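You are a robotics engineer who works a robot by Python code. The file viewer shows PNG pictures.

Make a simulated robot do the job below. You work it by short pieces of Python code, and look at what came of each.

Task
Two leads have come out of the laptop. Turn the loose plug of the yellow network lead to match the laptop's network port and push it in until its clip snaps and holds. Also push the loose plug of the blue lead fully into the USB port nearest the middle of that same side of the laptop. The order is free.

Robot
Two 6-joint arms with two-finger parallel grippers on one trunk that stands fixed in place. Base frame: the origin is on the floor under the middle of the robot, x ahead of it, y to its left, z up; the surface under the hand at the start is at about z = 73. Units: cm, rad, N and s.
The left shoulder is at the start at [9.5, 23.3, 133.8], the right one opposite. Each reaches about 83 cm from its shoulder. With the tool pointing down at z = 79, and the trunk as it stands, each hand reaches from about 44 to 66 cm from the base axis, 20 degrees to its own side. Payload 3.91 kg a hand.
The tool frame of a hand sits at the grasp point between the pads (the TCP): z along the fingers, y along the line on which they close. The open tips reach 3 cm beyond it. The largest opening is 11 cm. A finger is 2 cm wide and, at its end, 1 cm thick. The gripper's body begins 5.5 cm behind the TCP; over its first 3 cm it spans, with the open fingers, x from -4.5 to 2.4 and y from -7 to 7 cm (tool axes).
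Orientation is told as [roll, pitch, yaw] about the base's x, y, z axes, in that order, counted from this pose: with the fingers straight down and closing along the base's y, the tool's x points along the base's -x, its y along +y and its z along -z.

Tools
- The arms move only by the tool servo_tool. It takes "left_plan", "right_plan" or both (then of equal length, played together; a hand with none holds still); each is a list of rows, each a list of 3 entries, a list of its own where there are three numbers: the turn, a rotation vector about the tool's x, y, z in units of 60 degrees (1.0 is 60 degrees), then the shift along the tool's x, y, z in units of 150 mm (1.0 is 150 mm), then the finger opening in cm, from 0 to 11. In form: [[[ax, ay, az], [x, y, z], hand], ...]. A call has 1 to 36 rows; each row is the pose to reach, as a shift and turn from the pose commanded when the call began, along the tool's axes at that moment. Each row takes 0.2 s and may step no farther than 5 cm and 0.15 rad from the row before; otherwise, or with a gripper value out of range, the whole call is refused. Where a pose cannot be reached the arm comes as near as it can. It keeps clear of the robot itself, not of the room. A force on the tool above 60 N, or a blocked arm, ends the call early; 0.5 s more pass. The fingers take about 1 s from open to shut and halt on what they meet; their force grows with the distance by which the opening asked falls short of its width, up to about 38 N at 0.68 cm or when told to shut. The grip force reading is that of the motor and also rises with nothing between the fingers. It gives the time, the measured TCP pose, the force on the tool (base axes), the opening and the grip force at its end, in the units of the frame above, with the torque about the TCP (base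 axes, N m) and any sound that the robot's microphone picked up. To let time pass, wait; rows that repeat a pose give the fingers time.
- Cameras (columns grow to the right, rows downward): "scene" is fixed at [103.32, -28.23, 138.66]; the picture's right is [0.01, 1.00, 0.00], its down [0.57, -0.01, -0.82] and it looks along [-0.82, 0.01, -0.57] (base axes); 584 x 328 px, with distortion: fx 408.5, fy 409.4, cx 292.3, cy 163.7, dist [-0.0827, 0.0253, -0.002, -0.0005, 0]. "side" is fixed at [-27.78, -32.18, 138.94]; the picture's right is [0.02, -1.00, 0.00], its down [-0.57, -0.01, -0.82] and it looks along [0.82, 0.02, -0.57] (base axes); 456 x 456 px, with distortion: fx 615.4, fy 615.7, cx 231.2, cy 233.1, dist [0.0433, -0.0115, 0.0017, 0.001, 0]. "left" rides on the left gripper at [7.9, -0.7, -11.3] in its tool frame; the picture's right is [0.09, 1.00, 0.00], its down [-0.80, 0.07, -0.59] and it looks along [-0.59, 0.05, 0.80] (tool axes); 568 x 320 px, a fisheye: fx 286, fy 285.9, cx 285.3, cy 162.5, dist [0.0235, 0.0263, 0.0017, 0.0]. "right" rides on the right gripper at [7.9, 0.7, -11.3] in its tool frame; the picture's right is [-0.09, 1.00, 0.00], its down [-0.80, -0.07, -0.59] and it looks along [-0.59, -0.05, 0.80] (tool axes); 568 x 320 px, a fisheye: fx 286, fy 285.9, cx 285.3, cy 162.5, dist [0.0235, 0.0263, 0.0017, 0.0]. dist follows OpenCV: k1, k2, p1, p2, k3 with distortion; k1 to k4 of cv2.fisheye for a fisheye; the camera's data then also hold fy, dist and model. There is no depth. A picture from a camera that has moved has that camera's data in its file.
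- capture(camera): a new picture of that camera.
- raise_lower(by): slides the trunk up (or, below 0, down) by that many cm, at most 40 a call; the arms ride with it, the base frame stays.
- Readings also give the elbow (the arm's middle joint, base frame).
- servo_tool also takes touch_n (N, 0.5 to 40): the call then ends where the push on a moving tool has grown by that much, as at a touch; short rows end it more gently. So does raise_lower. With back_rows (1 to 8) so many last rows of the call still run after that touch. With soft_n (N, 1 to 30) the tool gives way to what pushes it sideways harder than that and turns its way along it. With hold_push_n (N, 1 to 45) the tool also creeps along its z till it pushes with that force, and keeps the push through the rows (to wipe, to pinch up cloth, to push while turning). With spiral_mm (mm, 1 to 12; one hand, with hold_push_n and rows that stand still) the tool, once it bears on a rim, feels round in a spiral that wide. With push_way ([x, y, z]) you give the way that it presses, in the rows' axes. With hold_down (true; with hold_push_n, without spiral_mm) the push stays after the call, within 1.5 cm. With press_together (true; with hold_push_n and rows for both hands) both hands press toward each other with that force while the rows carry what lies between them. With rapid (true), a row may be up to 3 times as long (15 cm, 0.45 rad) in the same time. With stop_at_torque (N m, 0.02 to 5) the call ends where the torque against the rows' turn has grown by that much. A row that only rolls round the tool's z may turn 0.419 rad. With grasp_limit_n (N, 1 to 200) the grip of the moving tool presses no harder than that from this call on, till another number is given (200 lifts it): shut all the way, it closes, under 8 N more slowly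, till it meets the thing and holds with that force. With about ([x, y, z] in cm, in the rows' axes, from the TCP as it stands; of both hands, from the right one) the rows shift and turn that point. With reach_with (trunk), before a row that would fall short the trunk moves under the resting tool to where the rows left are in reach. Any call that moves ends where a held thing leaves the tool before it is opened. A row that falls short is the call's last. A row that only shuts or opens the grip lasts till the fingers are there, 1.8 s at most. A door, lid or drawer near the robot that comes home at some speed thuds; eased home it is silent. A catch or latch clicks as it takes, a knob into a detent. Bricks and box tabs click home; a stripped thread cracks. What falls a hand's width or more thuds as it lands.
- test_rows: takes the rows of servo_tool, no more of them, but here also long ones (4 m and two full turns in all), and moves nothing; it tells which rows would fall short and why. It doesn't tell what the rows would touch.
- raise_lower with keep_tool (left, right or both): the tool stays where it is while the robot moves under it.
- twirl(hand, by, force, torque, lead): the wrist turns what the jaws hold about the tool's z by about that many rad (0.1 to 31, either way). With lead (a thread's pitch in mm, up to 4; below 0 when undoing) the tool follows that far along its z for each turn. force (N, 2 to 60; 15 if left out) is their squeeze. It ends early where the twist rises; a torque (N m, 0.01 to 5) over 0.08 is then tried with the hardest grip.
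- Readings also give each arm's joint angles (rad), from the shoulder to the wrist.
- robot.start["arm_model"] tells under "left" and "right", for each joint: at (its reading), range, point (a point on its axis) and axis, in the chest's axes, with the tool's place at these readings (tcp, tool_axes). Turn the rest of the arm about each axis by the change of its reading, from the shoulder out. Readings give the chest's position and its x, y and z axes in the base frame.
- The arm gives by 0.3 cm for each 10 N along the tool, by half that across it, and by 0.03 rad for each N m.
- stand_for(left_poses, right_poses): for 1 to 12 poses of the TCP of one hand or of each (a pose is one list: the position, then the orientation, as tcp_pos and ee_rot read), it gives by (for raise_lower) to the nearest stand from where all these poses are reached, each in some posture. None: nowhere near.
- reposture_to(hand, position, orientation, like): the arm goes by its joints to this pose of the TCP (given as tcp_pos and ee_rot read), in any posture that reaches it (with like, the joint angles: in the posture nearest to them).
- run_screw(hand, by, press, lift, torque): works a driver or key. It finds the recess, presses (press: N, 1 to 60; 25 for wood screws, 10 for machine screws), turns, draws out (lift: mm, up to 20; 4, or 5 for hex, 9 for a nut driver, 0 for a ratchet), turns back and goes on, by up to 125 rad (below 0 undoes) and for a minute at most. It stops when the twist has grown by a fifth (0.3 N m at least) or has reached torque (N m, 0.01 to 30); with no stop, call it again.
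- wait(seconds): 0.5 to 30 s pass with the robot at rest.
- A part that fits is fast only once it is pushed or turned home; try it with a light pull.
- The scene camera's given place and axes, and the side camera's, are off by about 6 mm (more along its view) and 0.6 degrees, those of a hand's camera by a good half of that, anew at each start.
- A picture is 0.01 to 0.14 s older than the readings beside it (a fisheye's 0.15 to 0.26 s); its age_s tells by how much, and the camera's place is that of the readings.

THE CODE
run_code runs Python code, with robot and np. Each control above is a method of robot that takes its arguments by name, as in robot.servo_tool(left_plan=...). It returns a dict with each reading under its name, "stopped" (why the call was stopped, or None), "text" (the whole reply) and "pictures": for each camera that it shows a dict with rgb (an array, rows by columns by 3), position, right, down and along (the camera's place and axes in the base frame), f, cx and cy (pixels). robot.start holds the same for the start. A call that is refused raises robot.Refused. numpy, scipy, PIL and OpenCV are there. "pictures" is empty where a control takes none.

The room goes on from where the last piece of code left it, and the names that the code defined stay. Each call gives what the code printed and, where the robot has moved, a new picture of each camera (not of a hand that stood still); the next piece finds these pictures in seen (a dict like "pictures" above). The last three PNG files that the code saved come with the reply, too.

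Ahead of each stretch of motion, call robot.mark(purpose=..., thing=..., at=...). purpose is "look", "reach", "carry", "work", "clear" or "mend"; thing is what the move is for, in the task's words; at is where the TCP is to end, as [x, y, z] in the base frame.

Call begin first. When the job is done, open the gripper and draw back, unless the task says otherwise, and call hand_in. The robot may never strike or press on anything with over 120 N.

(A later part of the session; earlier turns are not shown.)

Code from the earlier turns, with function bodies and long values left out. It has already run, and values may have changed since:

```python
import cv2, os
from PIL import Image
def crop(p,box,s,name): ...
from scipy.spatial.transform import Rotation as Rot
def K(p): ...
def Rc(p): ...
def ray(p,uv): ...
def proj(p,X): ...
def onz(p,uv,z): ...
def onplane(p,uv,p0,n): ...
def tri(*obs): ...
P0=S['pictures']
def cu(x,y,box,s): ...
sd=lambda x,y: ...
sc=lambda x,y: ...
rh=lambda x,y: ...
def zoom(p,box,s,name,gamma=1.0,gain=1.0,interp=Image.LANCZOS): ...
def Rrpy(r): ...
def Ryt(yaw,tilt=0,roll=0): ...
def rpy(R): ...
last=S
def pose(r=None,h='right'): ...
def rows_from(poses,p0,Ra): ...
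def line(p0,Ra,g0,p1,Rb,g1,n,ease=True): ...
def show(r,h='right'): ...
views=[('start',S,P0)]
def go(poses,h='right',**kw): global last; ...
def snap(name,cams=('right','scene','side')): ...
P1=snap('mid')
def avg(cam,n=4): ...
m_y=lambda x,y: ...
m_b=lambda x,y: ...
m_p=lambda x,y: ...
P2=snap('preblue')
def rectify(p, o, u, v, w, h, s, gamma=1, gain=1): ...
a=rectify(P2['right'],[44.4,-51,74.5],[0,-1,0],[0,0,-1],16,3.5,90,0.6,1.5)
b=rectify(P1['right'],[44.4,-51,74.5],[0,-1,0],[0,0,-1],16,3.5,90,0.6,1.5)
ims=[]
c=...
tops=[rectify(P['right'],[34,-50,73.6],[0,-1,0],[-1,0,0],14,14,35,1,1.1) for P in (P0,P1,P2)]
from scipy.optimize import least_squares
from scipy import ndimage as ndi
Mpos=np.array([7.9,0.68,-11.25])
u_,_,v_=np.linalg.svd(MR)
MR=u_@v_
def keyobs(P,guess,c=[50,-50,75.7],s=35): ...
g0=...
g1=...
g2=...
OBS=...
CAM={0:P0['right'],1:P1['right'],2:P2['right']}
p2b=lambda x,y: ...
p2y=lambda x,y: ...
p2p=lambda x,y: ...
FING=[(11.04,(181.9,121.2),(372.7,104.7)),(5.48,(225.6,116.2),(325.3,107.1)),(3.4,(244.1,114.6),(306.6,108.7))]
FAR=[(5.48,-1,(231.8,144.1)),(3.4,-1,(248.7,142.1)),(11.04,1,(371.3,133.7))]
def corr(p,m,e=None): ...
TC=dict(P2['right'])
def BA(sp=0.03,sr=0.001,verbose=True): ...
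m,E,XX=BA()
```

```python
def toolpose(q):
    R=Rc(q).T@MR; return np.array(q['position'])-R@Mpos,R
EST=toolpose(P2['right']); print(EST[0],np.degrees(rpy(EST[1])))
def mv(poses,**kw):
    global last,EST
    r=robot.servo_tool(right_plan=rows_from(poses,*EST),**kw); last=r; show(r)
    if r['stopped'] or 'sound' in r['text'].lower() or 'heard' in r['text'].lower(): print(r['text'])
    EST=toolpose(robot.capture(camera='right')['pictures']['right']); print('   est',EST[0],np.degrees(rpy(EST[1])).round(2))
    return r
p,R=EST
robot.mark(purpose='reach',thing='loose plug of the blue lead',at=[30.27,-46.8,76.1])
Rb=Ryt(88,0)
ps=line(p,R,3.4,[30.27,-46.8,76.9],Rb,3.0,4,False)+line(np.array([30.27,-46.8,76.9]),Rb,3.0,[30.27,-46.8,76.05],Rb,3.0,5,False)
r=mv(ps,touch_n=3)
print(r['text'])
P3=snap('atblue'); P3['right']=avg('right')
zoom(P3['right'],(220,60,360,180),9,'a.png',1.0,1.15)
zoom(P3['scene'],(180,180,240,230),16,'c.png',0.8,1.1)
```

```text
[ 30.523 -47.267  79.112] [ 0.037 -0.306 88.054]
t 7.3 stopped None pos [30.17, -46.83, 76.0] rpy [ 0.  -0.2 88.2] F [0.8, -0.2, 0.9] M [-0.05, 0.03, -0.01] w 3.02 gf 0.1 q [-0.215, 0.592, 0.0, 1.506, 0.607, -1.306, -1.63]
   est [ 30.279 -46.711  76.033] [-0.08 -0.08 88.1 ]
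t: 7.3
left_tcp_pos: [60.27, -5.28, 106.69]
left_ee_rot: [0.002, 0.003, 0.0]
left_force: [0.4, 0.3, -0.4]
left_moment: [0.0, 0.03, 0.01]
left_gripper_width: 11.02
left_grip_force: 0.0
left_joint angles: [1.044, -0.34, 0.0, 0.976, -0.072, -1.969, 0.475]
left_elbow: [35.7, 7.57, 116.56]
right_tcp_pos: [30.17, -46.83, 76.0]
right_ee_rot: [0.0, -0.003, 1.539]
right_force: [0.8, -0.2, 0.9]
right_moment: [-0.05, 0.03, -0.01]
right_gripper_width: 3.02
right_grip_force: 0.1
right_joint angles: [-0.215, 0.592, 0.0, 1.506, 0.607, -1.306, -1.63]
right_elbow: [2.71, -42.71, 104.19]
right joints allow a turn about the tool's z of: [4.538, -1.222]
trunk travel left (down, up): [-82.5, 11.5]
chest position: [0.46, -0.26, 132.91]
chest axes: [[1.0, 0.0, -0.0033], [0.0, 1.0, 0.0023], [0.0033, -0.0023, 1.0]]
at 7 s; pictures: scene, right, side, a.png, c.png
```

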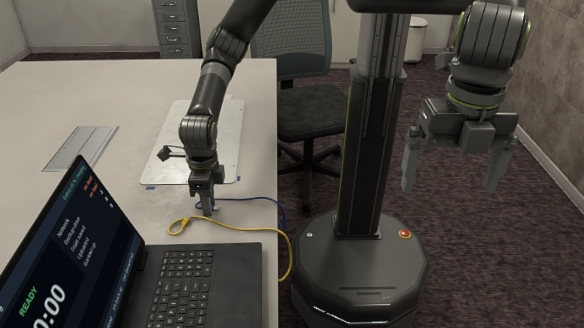

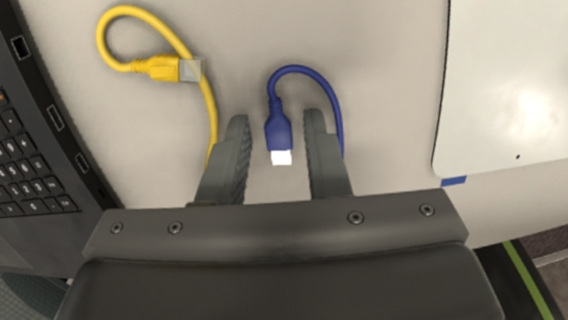

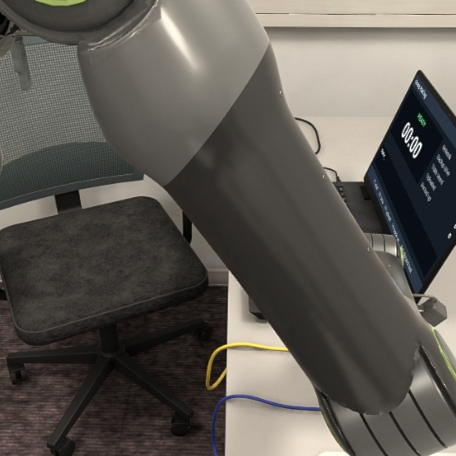

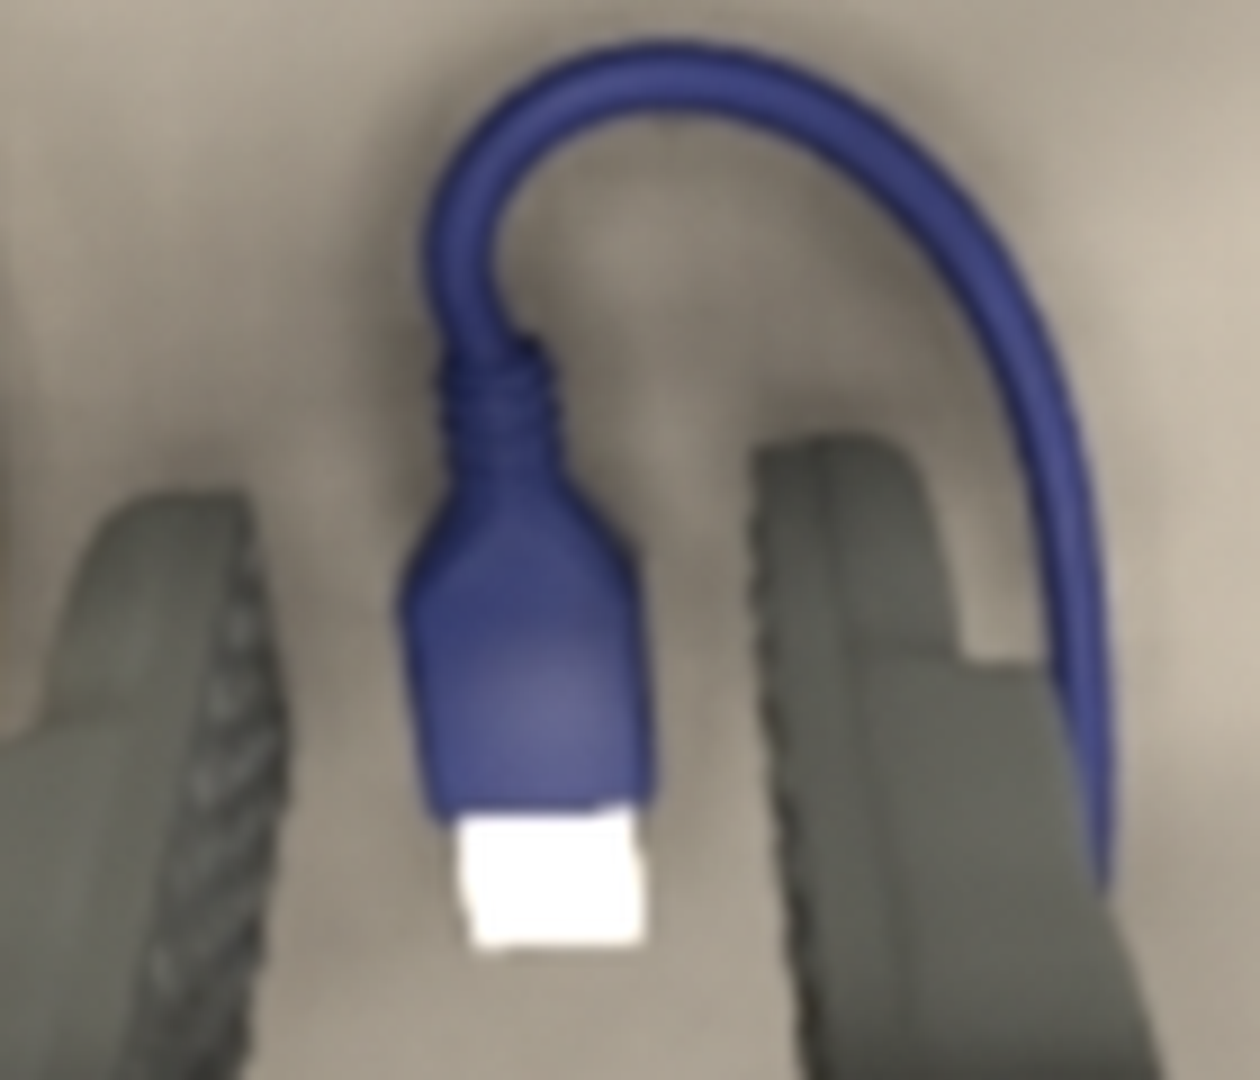

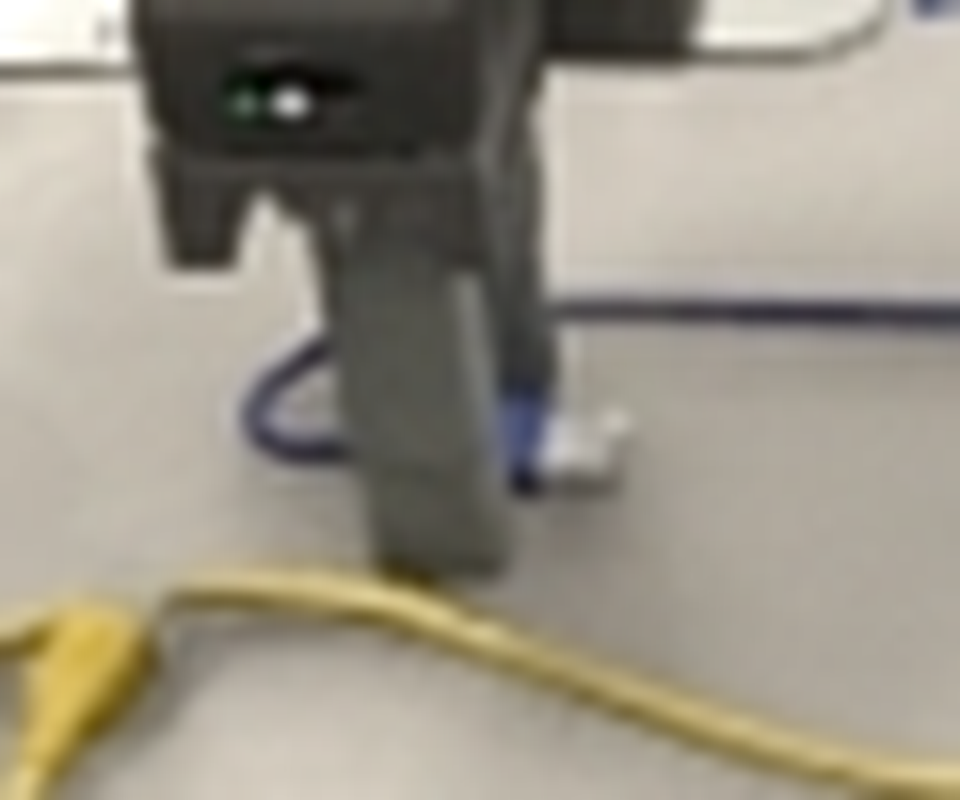

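```python
P3['right']=avg('right',6)
tops=[rectify(P['right'],[50,-50,75.7],[0,-1,0],[-1,0,0],14,14,35,0.7,1.2) for P in (P2,P3)]
Image.fromarray(np.hstack(tops)).save('b.png')
a=rectify(corr(P3['right'],m),[43.8,-50.5,74.4],[0.045,-1,0],[0,0,-1],15,3.,95,0.6,1.5)
b=rectify(corr(P2['right'],m),[43.8,-50.5,74.4],[0.045,-1,0],[0,0,-1],15,3.,95,0.6,1.5)
Image.fromarray(np.vstack([a,b])).save('a.png')
zoom(P3['right'],(120,40,220,100),13,'c.png',1.6,1.2)
```

```text
at 7 s; pictures: b.png, a.png, c.png
```

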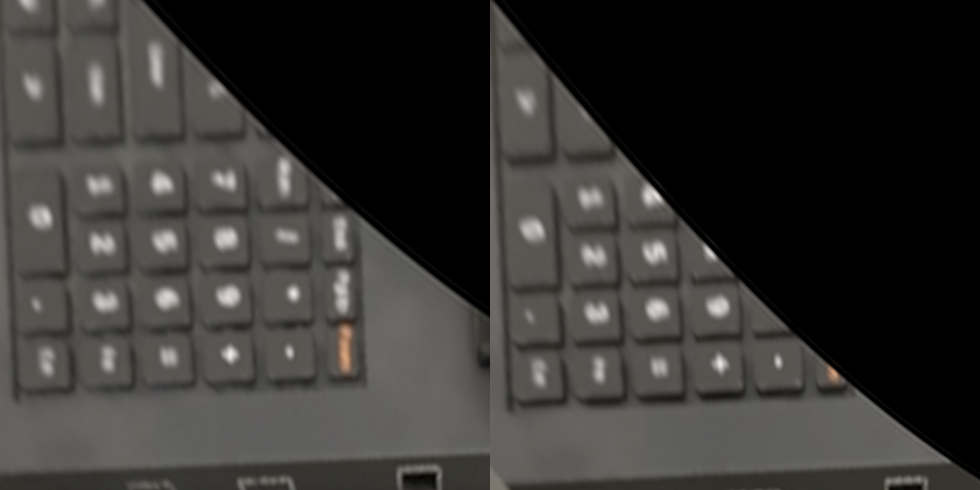

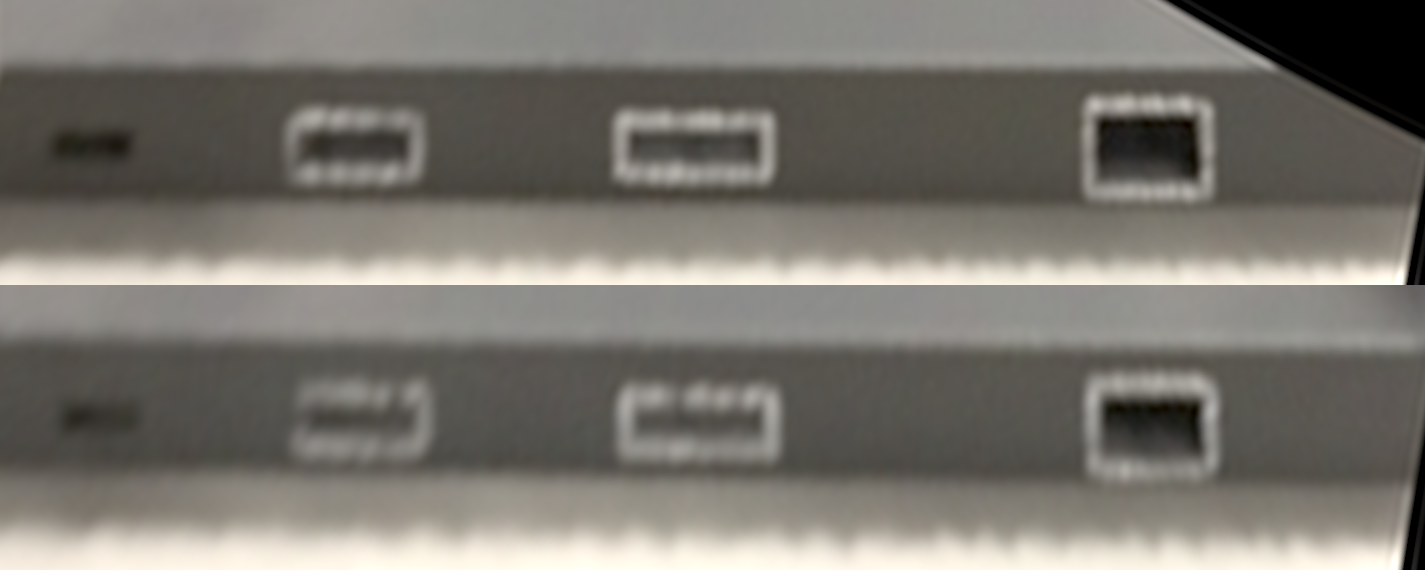

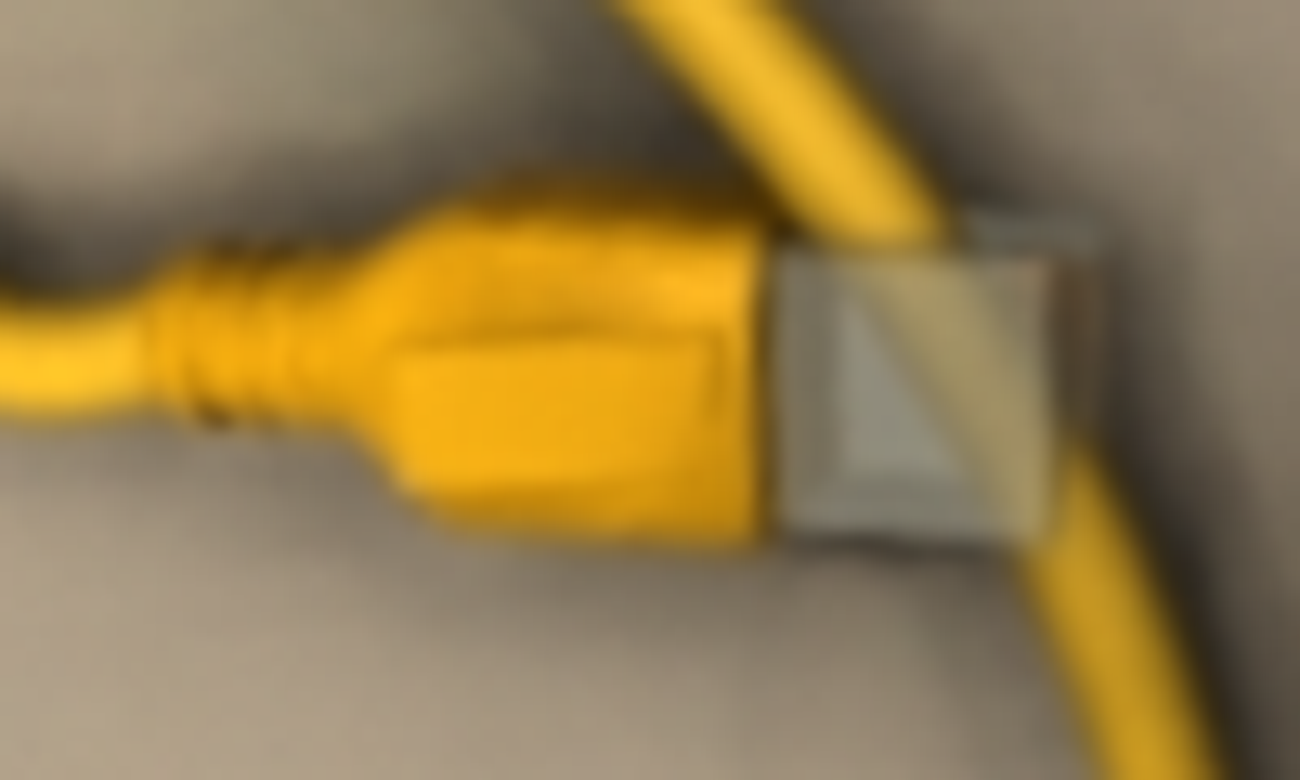

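```python
g3={'-':(778,362),'+':(720,364),'=':(659,367),'en':(599,369),'en2':(538,372),'9':(718,307),'6':(657,310),'3':(596,313),'.':(530,316),'5':(655,253),'2':(594,257),'0':(532,230),'1':(590,198)}
CAM[3]=P3['right']; OBS[3]=keyobs(P3['right'],{k:(x-490,y) for k,(x,y) in g3.items()})
def rpt(P,o,u,v,w,h,s,x,y):
    X=np.array(o,float)+((x+.5)/s-w/2)*np.array(u,float)+((y+.5)/s-h/2)*np.array(v,float); return proj(P,X)[0]
f3=lambda x,y:rpt(corr(P3['right'],m),[43.8,-50.5,74.4],[0.045,-1,0],[0,0,-1],15,3.,95,x,y)
f2=lambda x,y:rpt(corr(P2['right'],m),[43.8,-50.5,74.4],[0.045,-1,0],[0,0,-1],15,3.,95,x,y-285)
p3b=lambda x,y:cu(x,y,(220,60),9); p3y=lambda x,y:cu(x,y,(120,40),13)
OBS[3].update(usb=f3(355,146),hdmi=f3(694,147),net=f3(1148,148),slot=f3(92,144),bfront=p3b(546,811),btip=p3b(558,946),btail=p3b(492,345),ytail=p3y(150,352),yfront=p3y(762,388))
OBS[2].update(usb=f2(361,419),hdmi=f2(698,423),net=f2(1151,426),slot=f2(100,416))
m,E,XX=BA()
print('mount in tool',corr(TC,m)['position'])
c3=corr(P3['right'],m,E[3])
for z in (73.4,73.6,73.8):
    print(z,'shell w',np.linalg.norm(onz(c3,p3b(458,815),z)-onz(c3,p3b(635,808),z)),'body',np.linalg.norm(onz(c3,p3b(398,600),z)-onz(c3,p3b(640,570),z)),'len',np.linalg.norm(onz(c3,p3b(546,811),z)-onz(c3,p3b(558,946),z)),onz(c3,p3b(546,811),z))
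```

```text
cost 20.2979785192854 227 m [ 0.433 -0.041 -0.345] [ 0.136 -0.197 -0.363] sd [0.077 0.073 0.104] [0.219 0.253 0.152] fg [0.97  0.086 3.007]
[[-0.02  -0.007 -0.004]
 [ 0.018  0.046  0.026]
 [-0.01  -0.005 -0.032]
 [ 0.011 -0.023  0.007]] [[ 0.012 -0.053  0.022]
 [-0.062  0.077 -0.032]
 [ 0.029 -0.043 -0.037]
 [ 0.004  0.012  0.054]]
* [ 48.612 -51.464  75.357] [0.165 0.083 0.203]
+ [ 46.841 -49.607  75.37 ] [0.142 0.082 0.184]
- [ 46.922 -51.341  75.347] [0.148 0.078 0.188]
. [ 48.331 -43.907  75.357] [0.144 0.11  0.185]
/ [ 50.227 -51.3    75.399] [0.177 0.088 0.207]
0 [ 50.896 -44.025  75.34 ] [0.176 0.121 0.199]
1 [ 51.752 -45.767  75.386] [0.172 0.11  0.198]
2 [ 50.167 -45.799  75.307] [0.164 0.107 0.194]
3 [ 48.383 -45.932  75.363] [0.149 0.101 0.186]
4 [ 51.856 -47.593  75.351] [0.181 0.105 0.209]
5 [ 50.13  -47.703  75.384] [0.164 0.098 0.193]
6 [ 48.47 -47.74  75.38] [0.152 0.094 0.187]
7 [ 52.032 -49.472  75.263] [0.196 0.101 0.218]
8 [ 50.263 -49.487  75.327] [0.173 0.092 0.205]
9 [ 48.522 -49.574  75.372] [0.154 0.086 0.189]
= [ 46.708 -47.814  75.418] [0.142 0.09  0.182]
bfront [ 30.276 -45.561  73.758] [0.039 0.101 0.184]
btail [ 30.15  -48.761  73.576] [0.037 0.081 0.204]
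btip [ 30.307 -44.541  73.873] [0.039 0.104 0.177]
en [ 46.738 -45.985  75.348] [0.138 0.097 0.181]
en2 [ 46.556 -44.226  75.412] [0.133 0.104 0.178]
hdmi [ 43.795 -50.374  74.383] [0.164 0.08  0.215]
net [ 43.976 -55.148  74.391] [0.179 0.069 0.226]
or [ 46.927 -52.981  75.397] [0.157 0.077 0.203]
pg [ 48.693 -52.906  75.326] [0.17  0.082 0.207]
slot [ 43.623 -43.966  74.321] [0.37  0.287 0.389]
usb [ 43.727 -46.759  74.314] [0.355 0.209 0.373]
yfront [ 34.645 -51.32   74.092] [0.083 0.066 0.23 ]
ytail [ 37.425 -51.965  73.731] [0.098 0.062 0.212]
mount in tool [  8.1     1.133 -11.503]
73.4 shell w 1.1761355767026849 body 1.5345822322601876 len 1.1262239023353242 [ 30.294 -45.323  73.4  ]
73.6 shell w 1.159487211800097 body 1.512860004413529 len 1.1102820442200698 [ 30.273 -45.458  73.6  ]
73.8 shell w 1.1428388468975044 body 1.4911377765668663 len 1.0943401861048152 [ 30.253 -45.592  73.8  ]
at 7 s; pictures: none, as the robot has not moved
```

```python
p,R=EST
robot.mark(purpose='reach',thing='loose plug of the blue lead',at=list(map(float,p)))
r=mv([(p,R,0.0)])
P4=snap('gripblue'); P4['right']=avg('right')
zoom(P4['right'],(220,60,360,180),9,'a.png',1.0,1.15)
zoom(P4['scene'],(180,180,240,230),16,'c.png',0.8,1.1)
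```

```text
t 7.9 stopped None pos [30.16, -46.87, 76.01] rpy [-0.1  0.3 88.2] F [0.8, -0.4, 1.0] M [-0.05, -0.03, 0.05] w 1.37 gf 37.9 q [-0.215, 0.59, 0.0, 1.508, 0.597, -1.307, -1.627]
   est [ 30.211 -46.889  75.963] [-0.08  0.35 87.99]
at 8 s; pictures: scene, right, side, a.png, c.png
```

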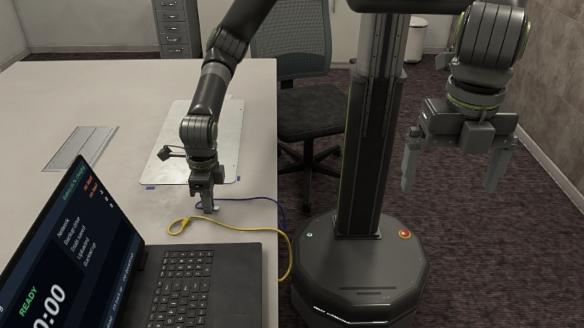

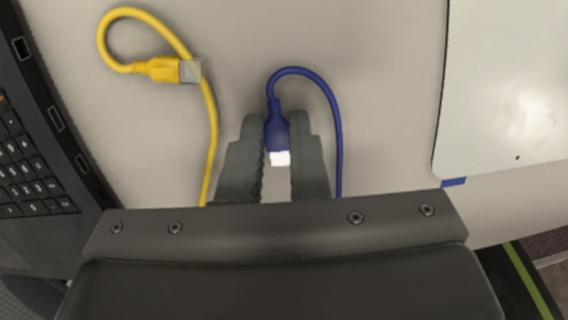

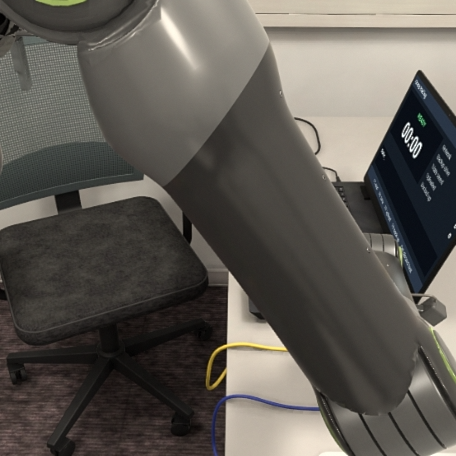

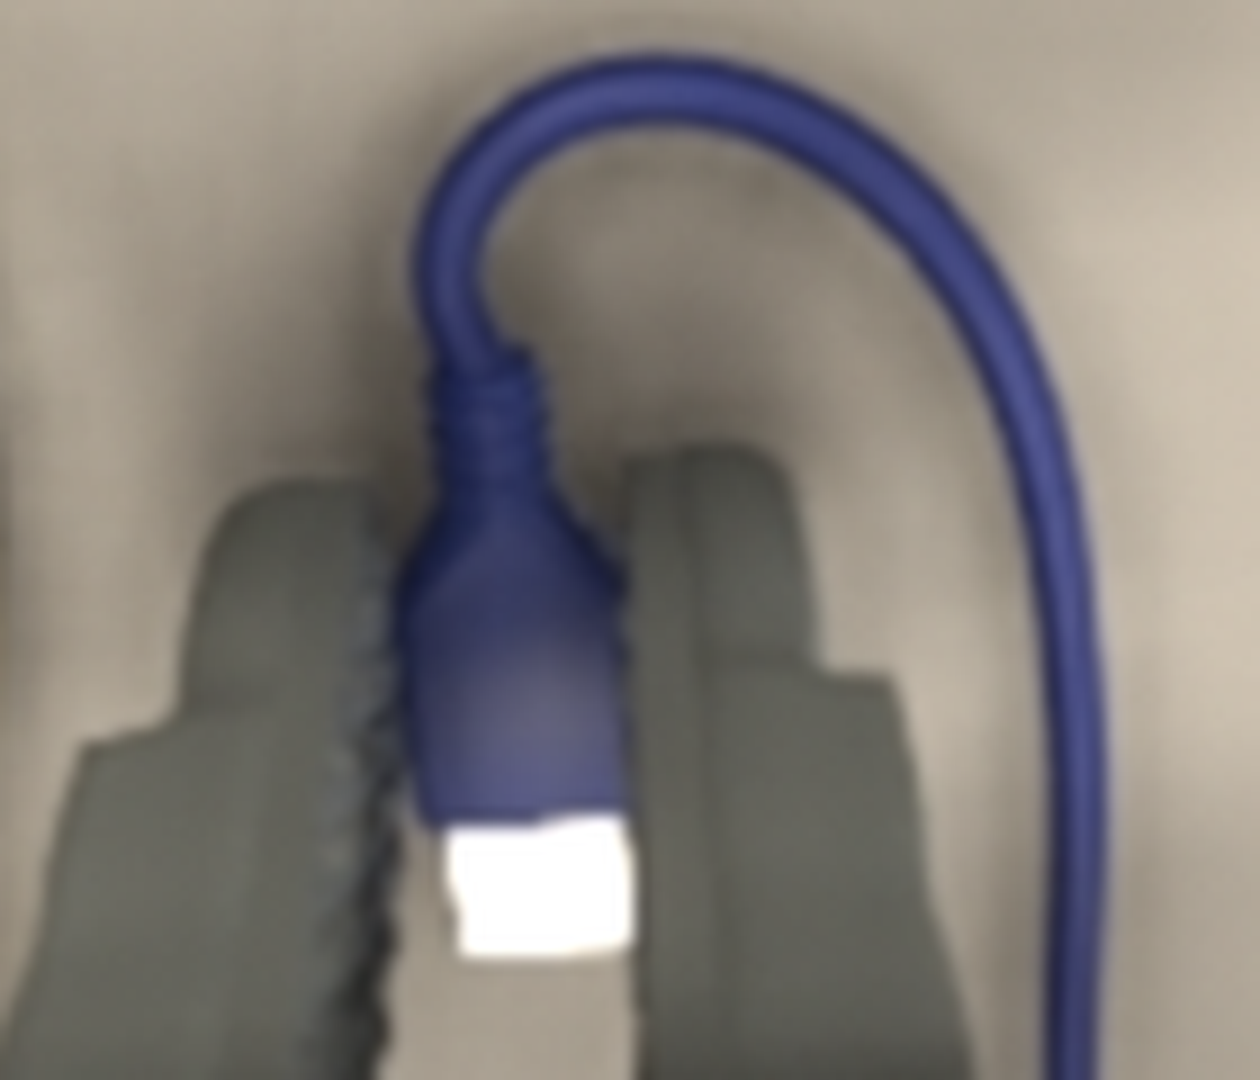

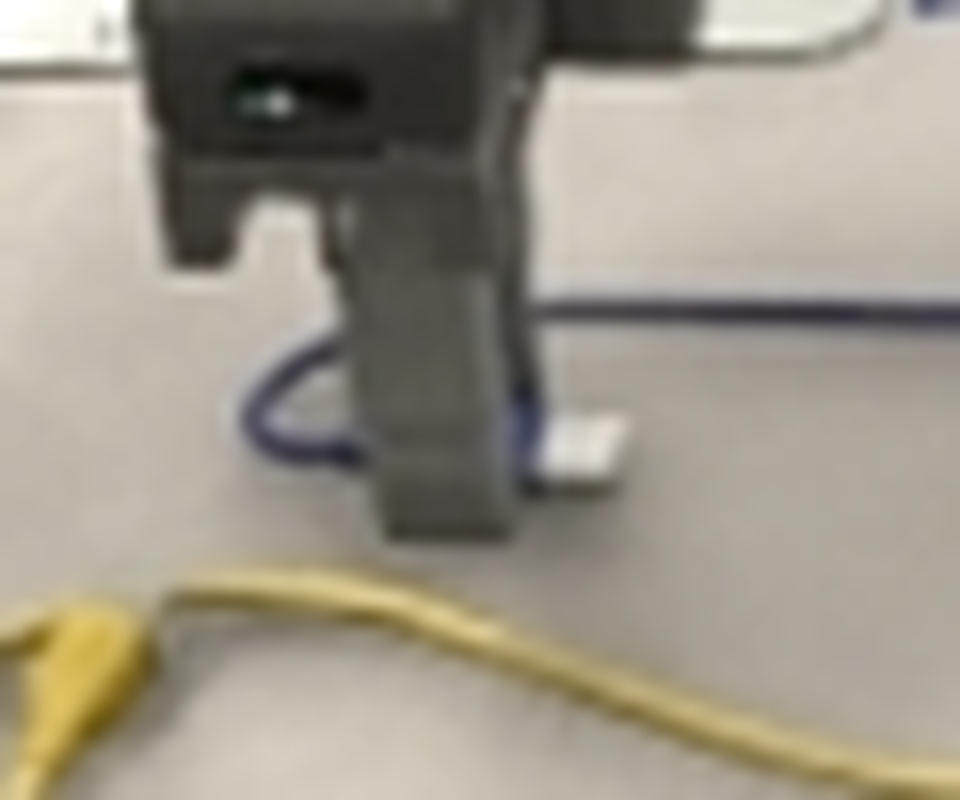

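```python
TCc=corr(TC,m)
for z in (2.25,2.4,2.6):
    print(z,onz(TCc,p3b(548,955),z),onz(TCc,p3b(535,820),z))
def bez(pts,Ra,Rb,g0,g1,n,rv=None,r0=0.0,r1=1.0):
    from math import comb
    pts=np.array(pts,float);k=len(pts)-1;out=[]
    if rv is None: rv=Rot.from_matrix(Ra.T@Rb).as_rotvec()
    for i in range(1,n+1):
        t=i/n; s=0.6*t+0.4*t*t*(3-2*t)
        P=sum(comb(k,j)*s**j*(1-s)**(k-j)*pts[j] for j in range(k+1))
        u=np.clip((s-r0)/(r1-r0),0,1)
        out.append((P,Ra@Rot.from_rotvec(rv*u).as_matrix(),g0+(g1-g0)*s))
    return out
p,R=EST
tgt=np.array([40.5,-46.91,77.0]); Rl=Ryt(2.6,0)
ps=bez([p,p+[0,0,3.5],tgt+[-4,-0.2,3.0],tgt],R,Rl,0,0,15,r0=0.04,r1=0.95)
robot.mark(purpose='carry',thing='loose plug of the blue lead',at=list(map(float,tgt)))
r=mv(ps)
P5=snap('preusb'); P5['right']=avg('right')
zoom(P5['right'],(220,90,360,210),9,'a.png',0.7,1.15)
zoom(P5['right'],(90,120,330,210),6,'b.png',0.6,1.4)
zoom(P5['scene'],(160,200,240,260),14,'c.png',0.8,1.1)
```

```text
2.25 [-2.308 -0.015  2.25 ] [-1.209  0.012  2.25 ]
2.4 [-2.422 -0.027  2.4  ] [-1.311 -0.001  2.4  ]
2.6 [-2.573 -0.044  2.6  ] [-1.446 -0.017  2.6  ]
t 11.4 stopped None pos [40.45, -46.8, 77.05] rpy [0.4 0.  2.8] F [-0.5, 0.9, -0.3] M [0.0, 0.0, 0.01] w 1.37 gf 38.1 q [0.07, 0.55, 0.0, 1.272, 0.565, -1.382, -0.188]
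   est [ 40.593 -46.792  77.034] [0.38 0.09 2.71]
at 11 s; pictures: scene, right, side, a.png, b.png, c.png
```

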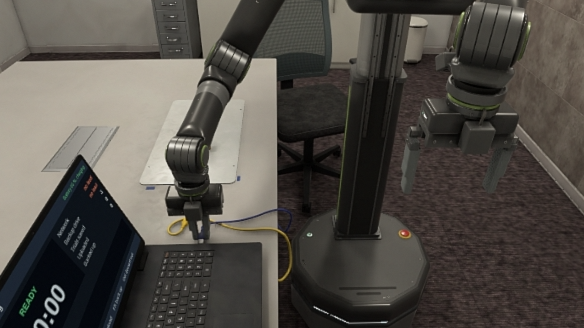

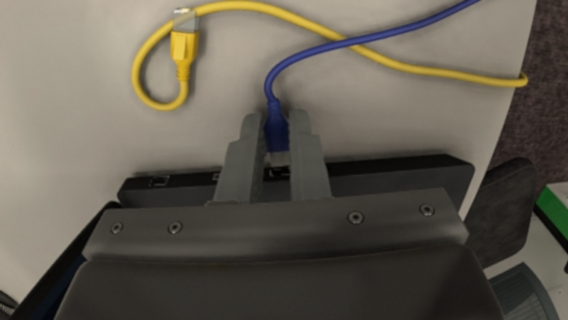

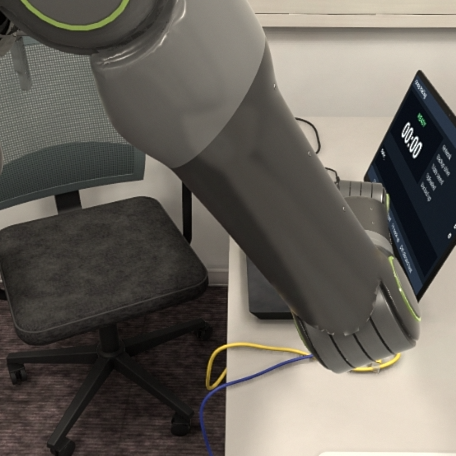

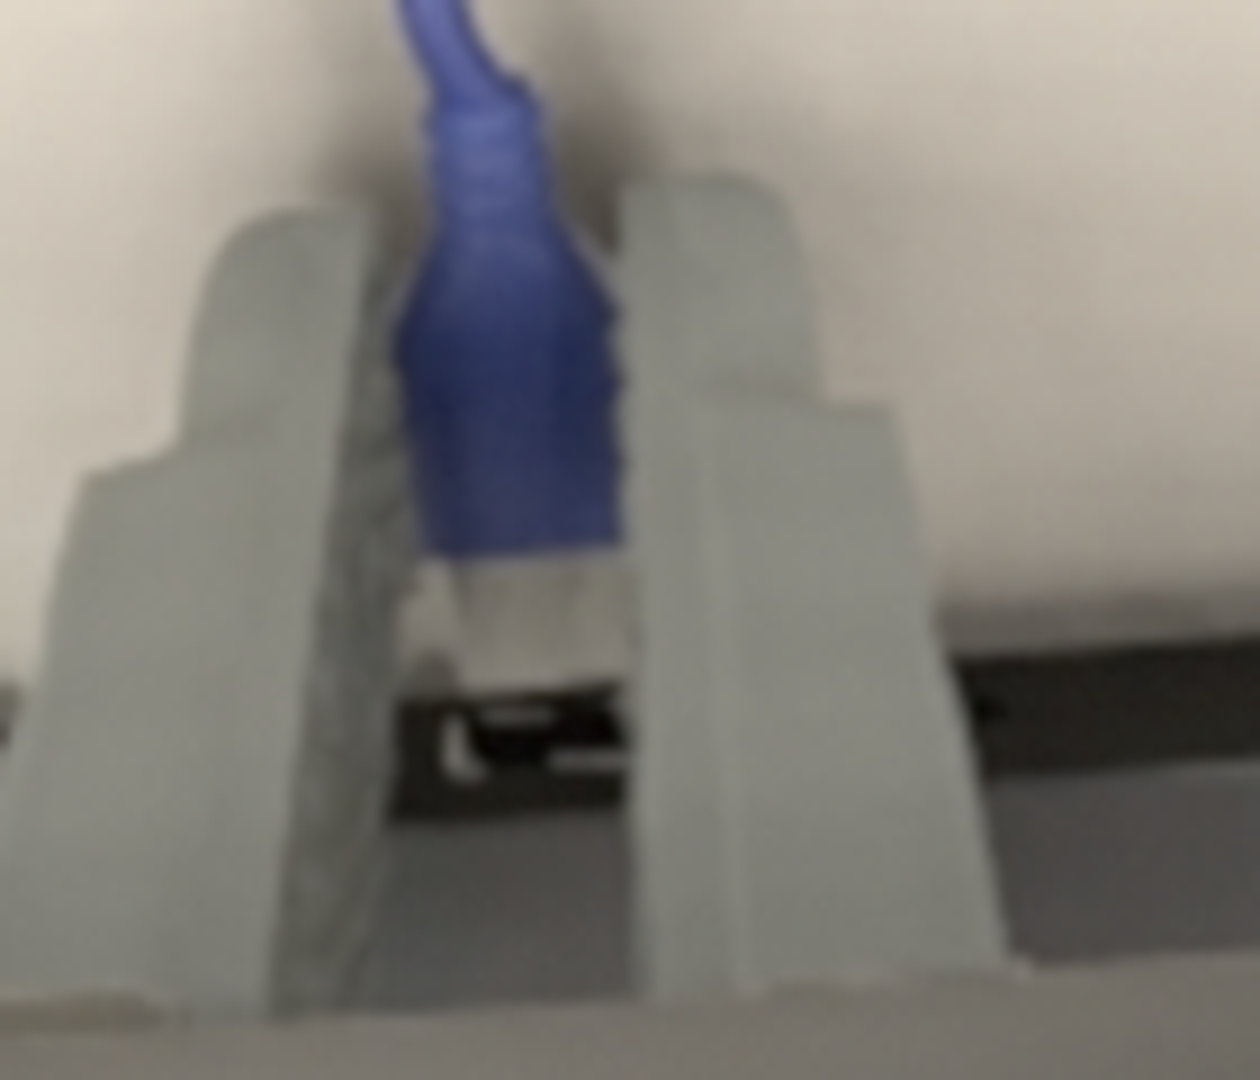

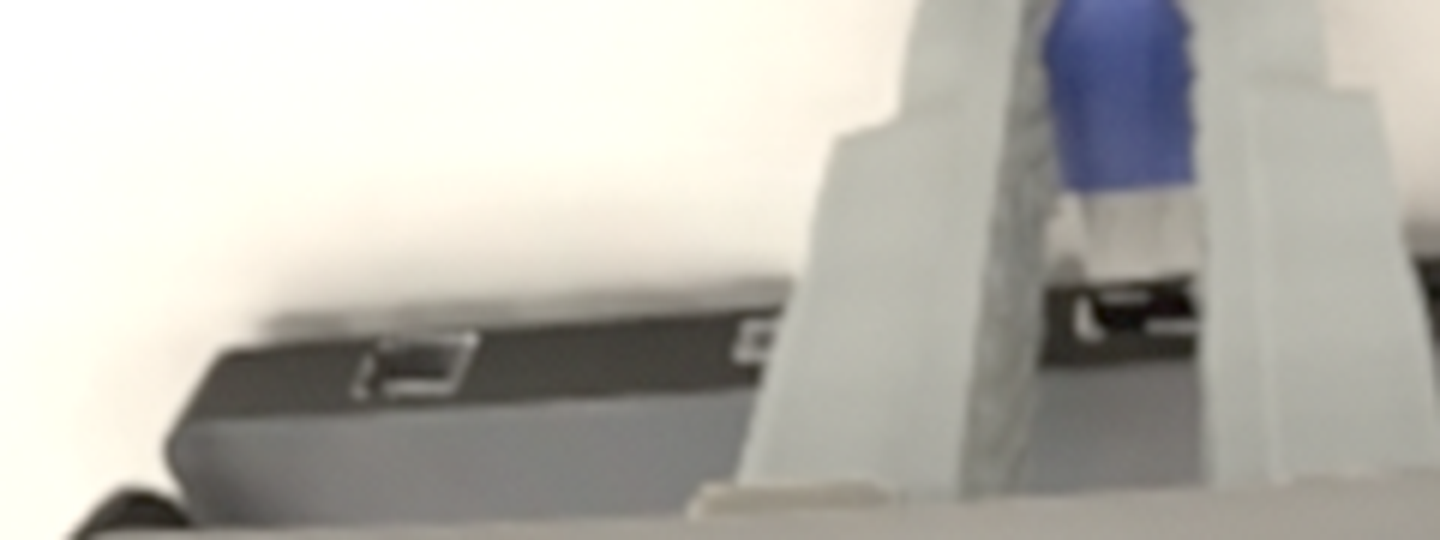

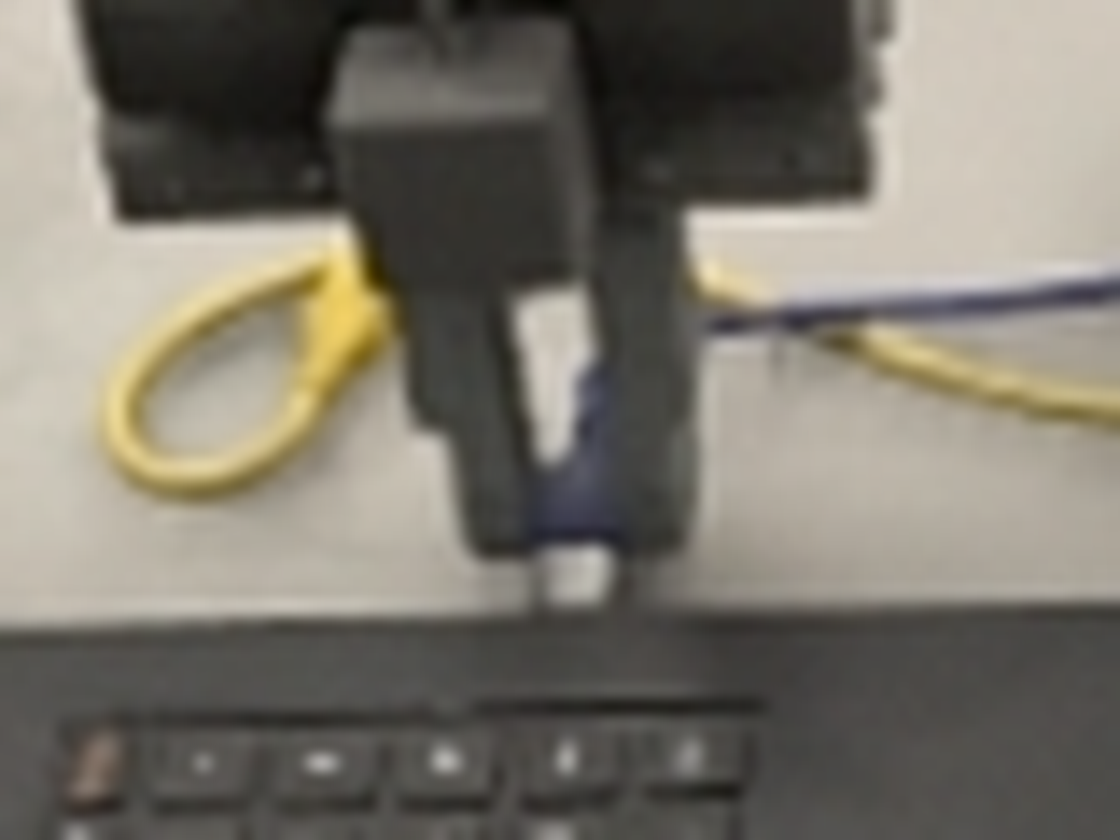

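```python
p5a=lambda x,y:cu(x,y,(220,90),9); p5b=lambda x,y:cu(x,y,(90,120),6)
CAM[5]=P5['right']
zoom(P5['right'],(150,0,220,90),12,'b.png',1.6,1.2)
OBS[5]=dict(net=p5b(414,366))
c5=corr(P5['right'],m)
n_=np.array([1,0.045,0]); w0=np.array([43.79,-50.37,74.38])
for nm,uv in dict(net=p5b(414,366),usbL=p5a(456,745),top=p5a(520,820),bot=p5a(410,703),top2=p5b(600,400),bot2=p5b(600,323),top3=p5a(1100,770),bot3=p5a(1100,645),portTop=p5a(590,760),portBot=p5a(515,714)).items():
    print(nm,onplane(c5,uv,w0,n_))
for v,f in ((3,f3),):
    c=corr(CAM[v],m,E[v])
    for nm,xy in dict(top=(355,68),bot=(355,200),L=(415,146),Rr=(295,146),pT=(355,118),pB=(355,174),nT=(1148,106),nB=(1148,191),nL=(1205,148),nR=(1091,148)).items(): print(nm,onplane(c,f(*xy),w0,n_))
Rt=EST[1];pt=EST[0]
for z in (2.25,2.4,2.6):
    a=onz(TCc,p5a(465,693),z); print(z,'tip left corner',a,pt+Rt@a)
top=rectify(c5,[42.5,-47,74.65],[0,-1,0],[-1,0,0],6,6,150,0.7,1.2); Image.fromarray(top).save('a.png')
```

```text
net [ 44.003 -55.101  74.442]
usbL [ 43.655 -47.37   74.428]
top [ 43.634 -46.911  75.297]
bot [ 43.671 -47.718  73.901]
top2 [ 43.888 -52.554  75.249]
bot2 [ 43.904 -52.909  73.896]
top3 [ 43.457 -42.98   75.254]
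bot3 [ 43.447 -42.741  73.857]
portTop [ 43.613 -46.431  74.71 ]
portBot [ 43.636 -46.957  74.125]
top [ 43.629 -46.793  75.208]
bot [ 43.629 -46.793  73.821]
L [ 43.657 -47.424  74.388]
Rr [ 43.601 -46.163  74.389]
pT [ 43.629 -46.793  74.682]
pB [ 43.629 -46.793  74.094]
nT [ 44.004 -55.128  74.803]
nB [ 44.004 -55.128  73.909]
nL [ 44.031 -55.727  74.361]
nR [ 43.977 -54.529  74.362]
2.25 tip left corner [-2.323 -0.578  2.25 ] [ 42.936 -47.245  74.777]
2.4 tip left corner [-2.436 -0.597  2.4  ] [ 43.05  -47.257  74.626]
2.6 tip left corner [-2.588 -0.622  2.6  ] [ 43.202 -47.273  74.426]
at 11 s; pictures: b.png, a.png
```

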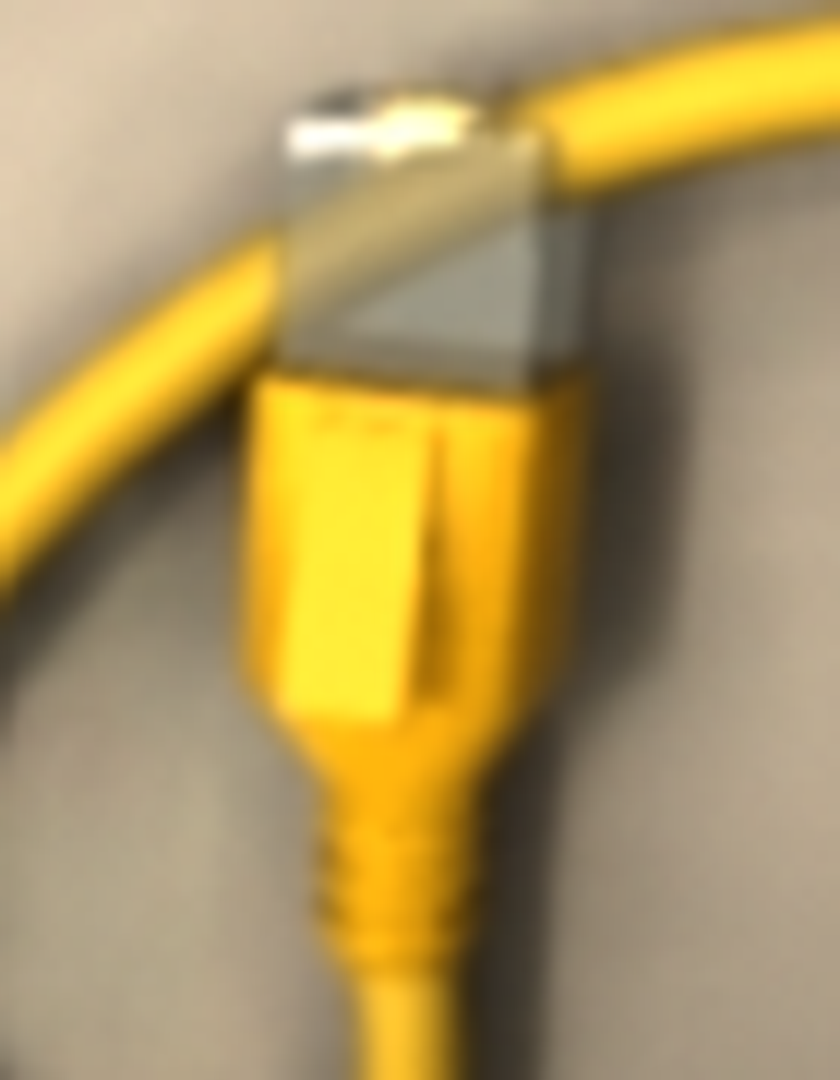

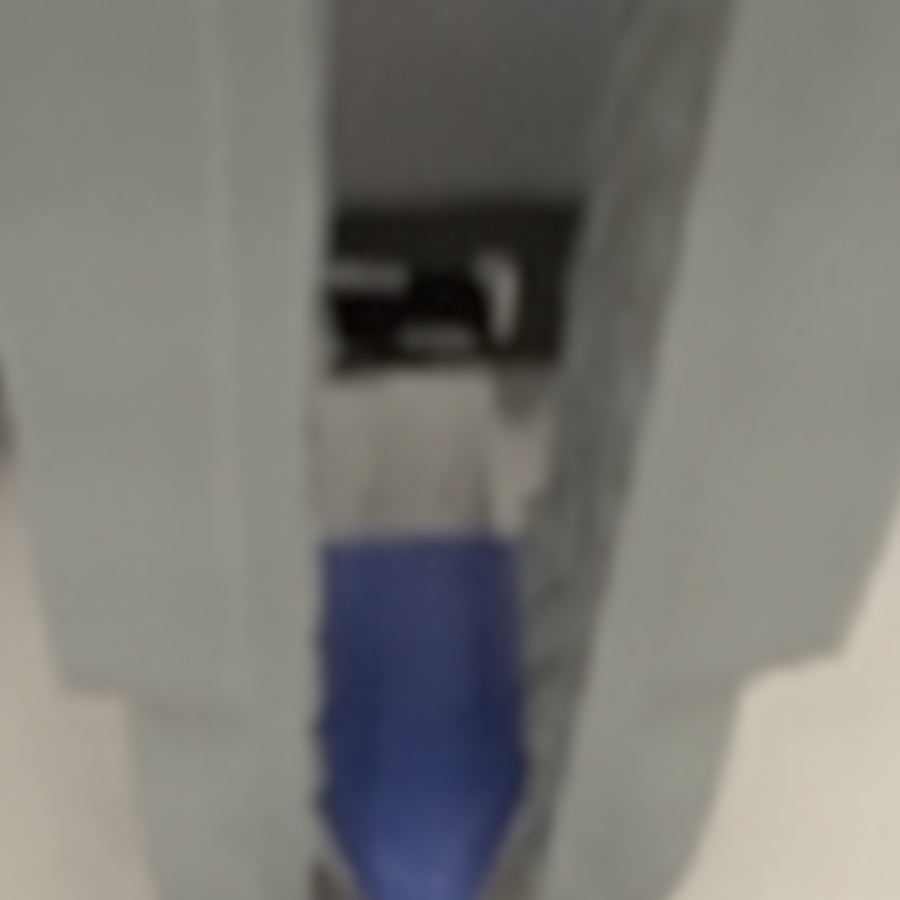

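```python
p,R=EST
fw=np.array([np.cos(np.radians(2.6)),np.sin(np.radians(2.6)),0])
p1=p+fw*0.3+[0,-0.08,0]
ps=[(p1,Rl,0)]+[(p1+fw*0.12*i,Rl,0) for i in range(1,8)]
robot.mark(purpose='work',thing='loose plug of the blue lead into the middle USB port',at=list(map(float,p+fw*1.7)))
r=mv(ps,touch_n=3)
P6=snap('usb1'); P6['right']=avg('right')
zoom(P6['right'],(240,120,320,200),12,'a.png',0.7,1.15)
```

```text
t 13.3 stopped None pos [41.64, -46.78, 77.05] rpy [0.  0.2 2.8] F [-0.2, -0.1, -0.2] M [0.02, 0.0, 0.03] w 1.37 gf 38.3 q [0.103, 0.541, 0.0, 1.237, 0.548, -1.384, -0.195]
   est [ 41.797 -46.849  77.007] [0.04 0.23 2.79]
at 13 s; pictures: scene, right, side, a.png
```

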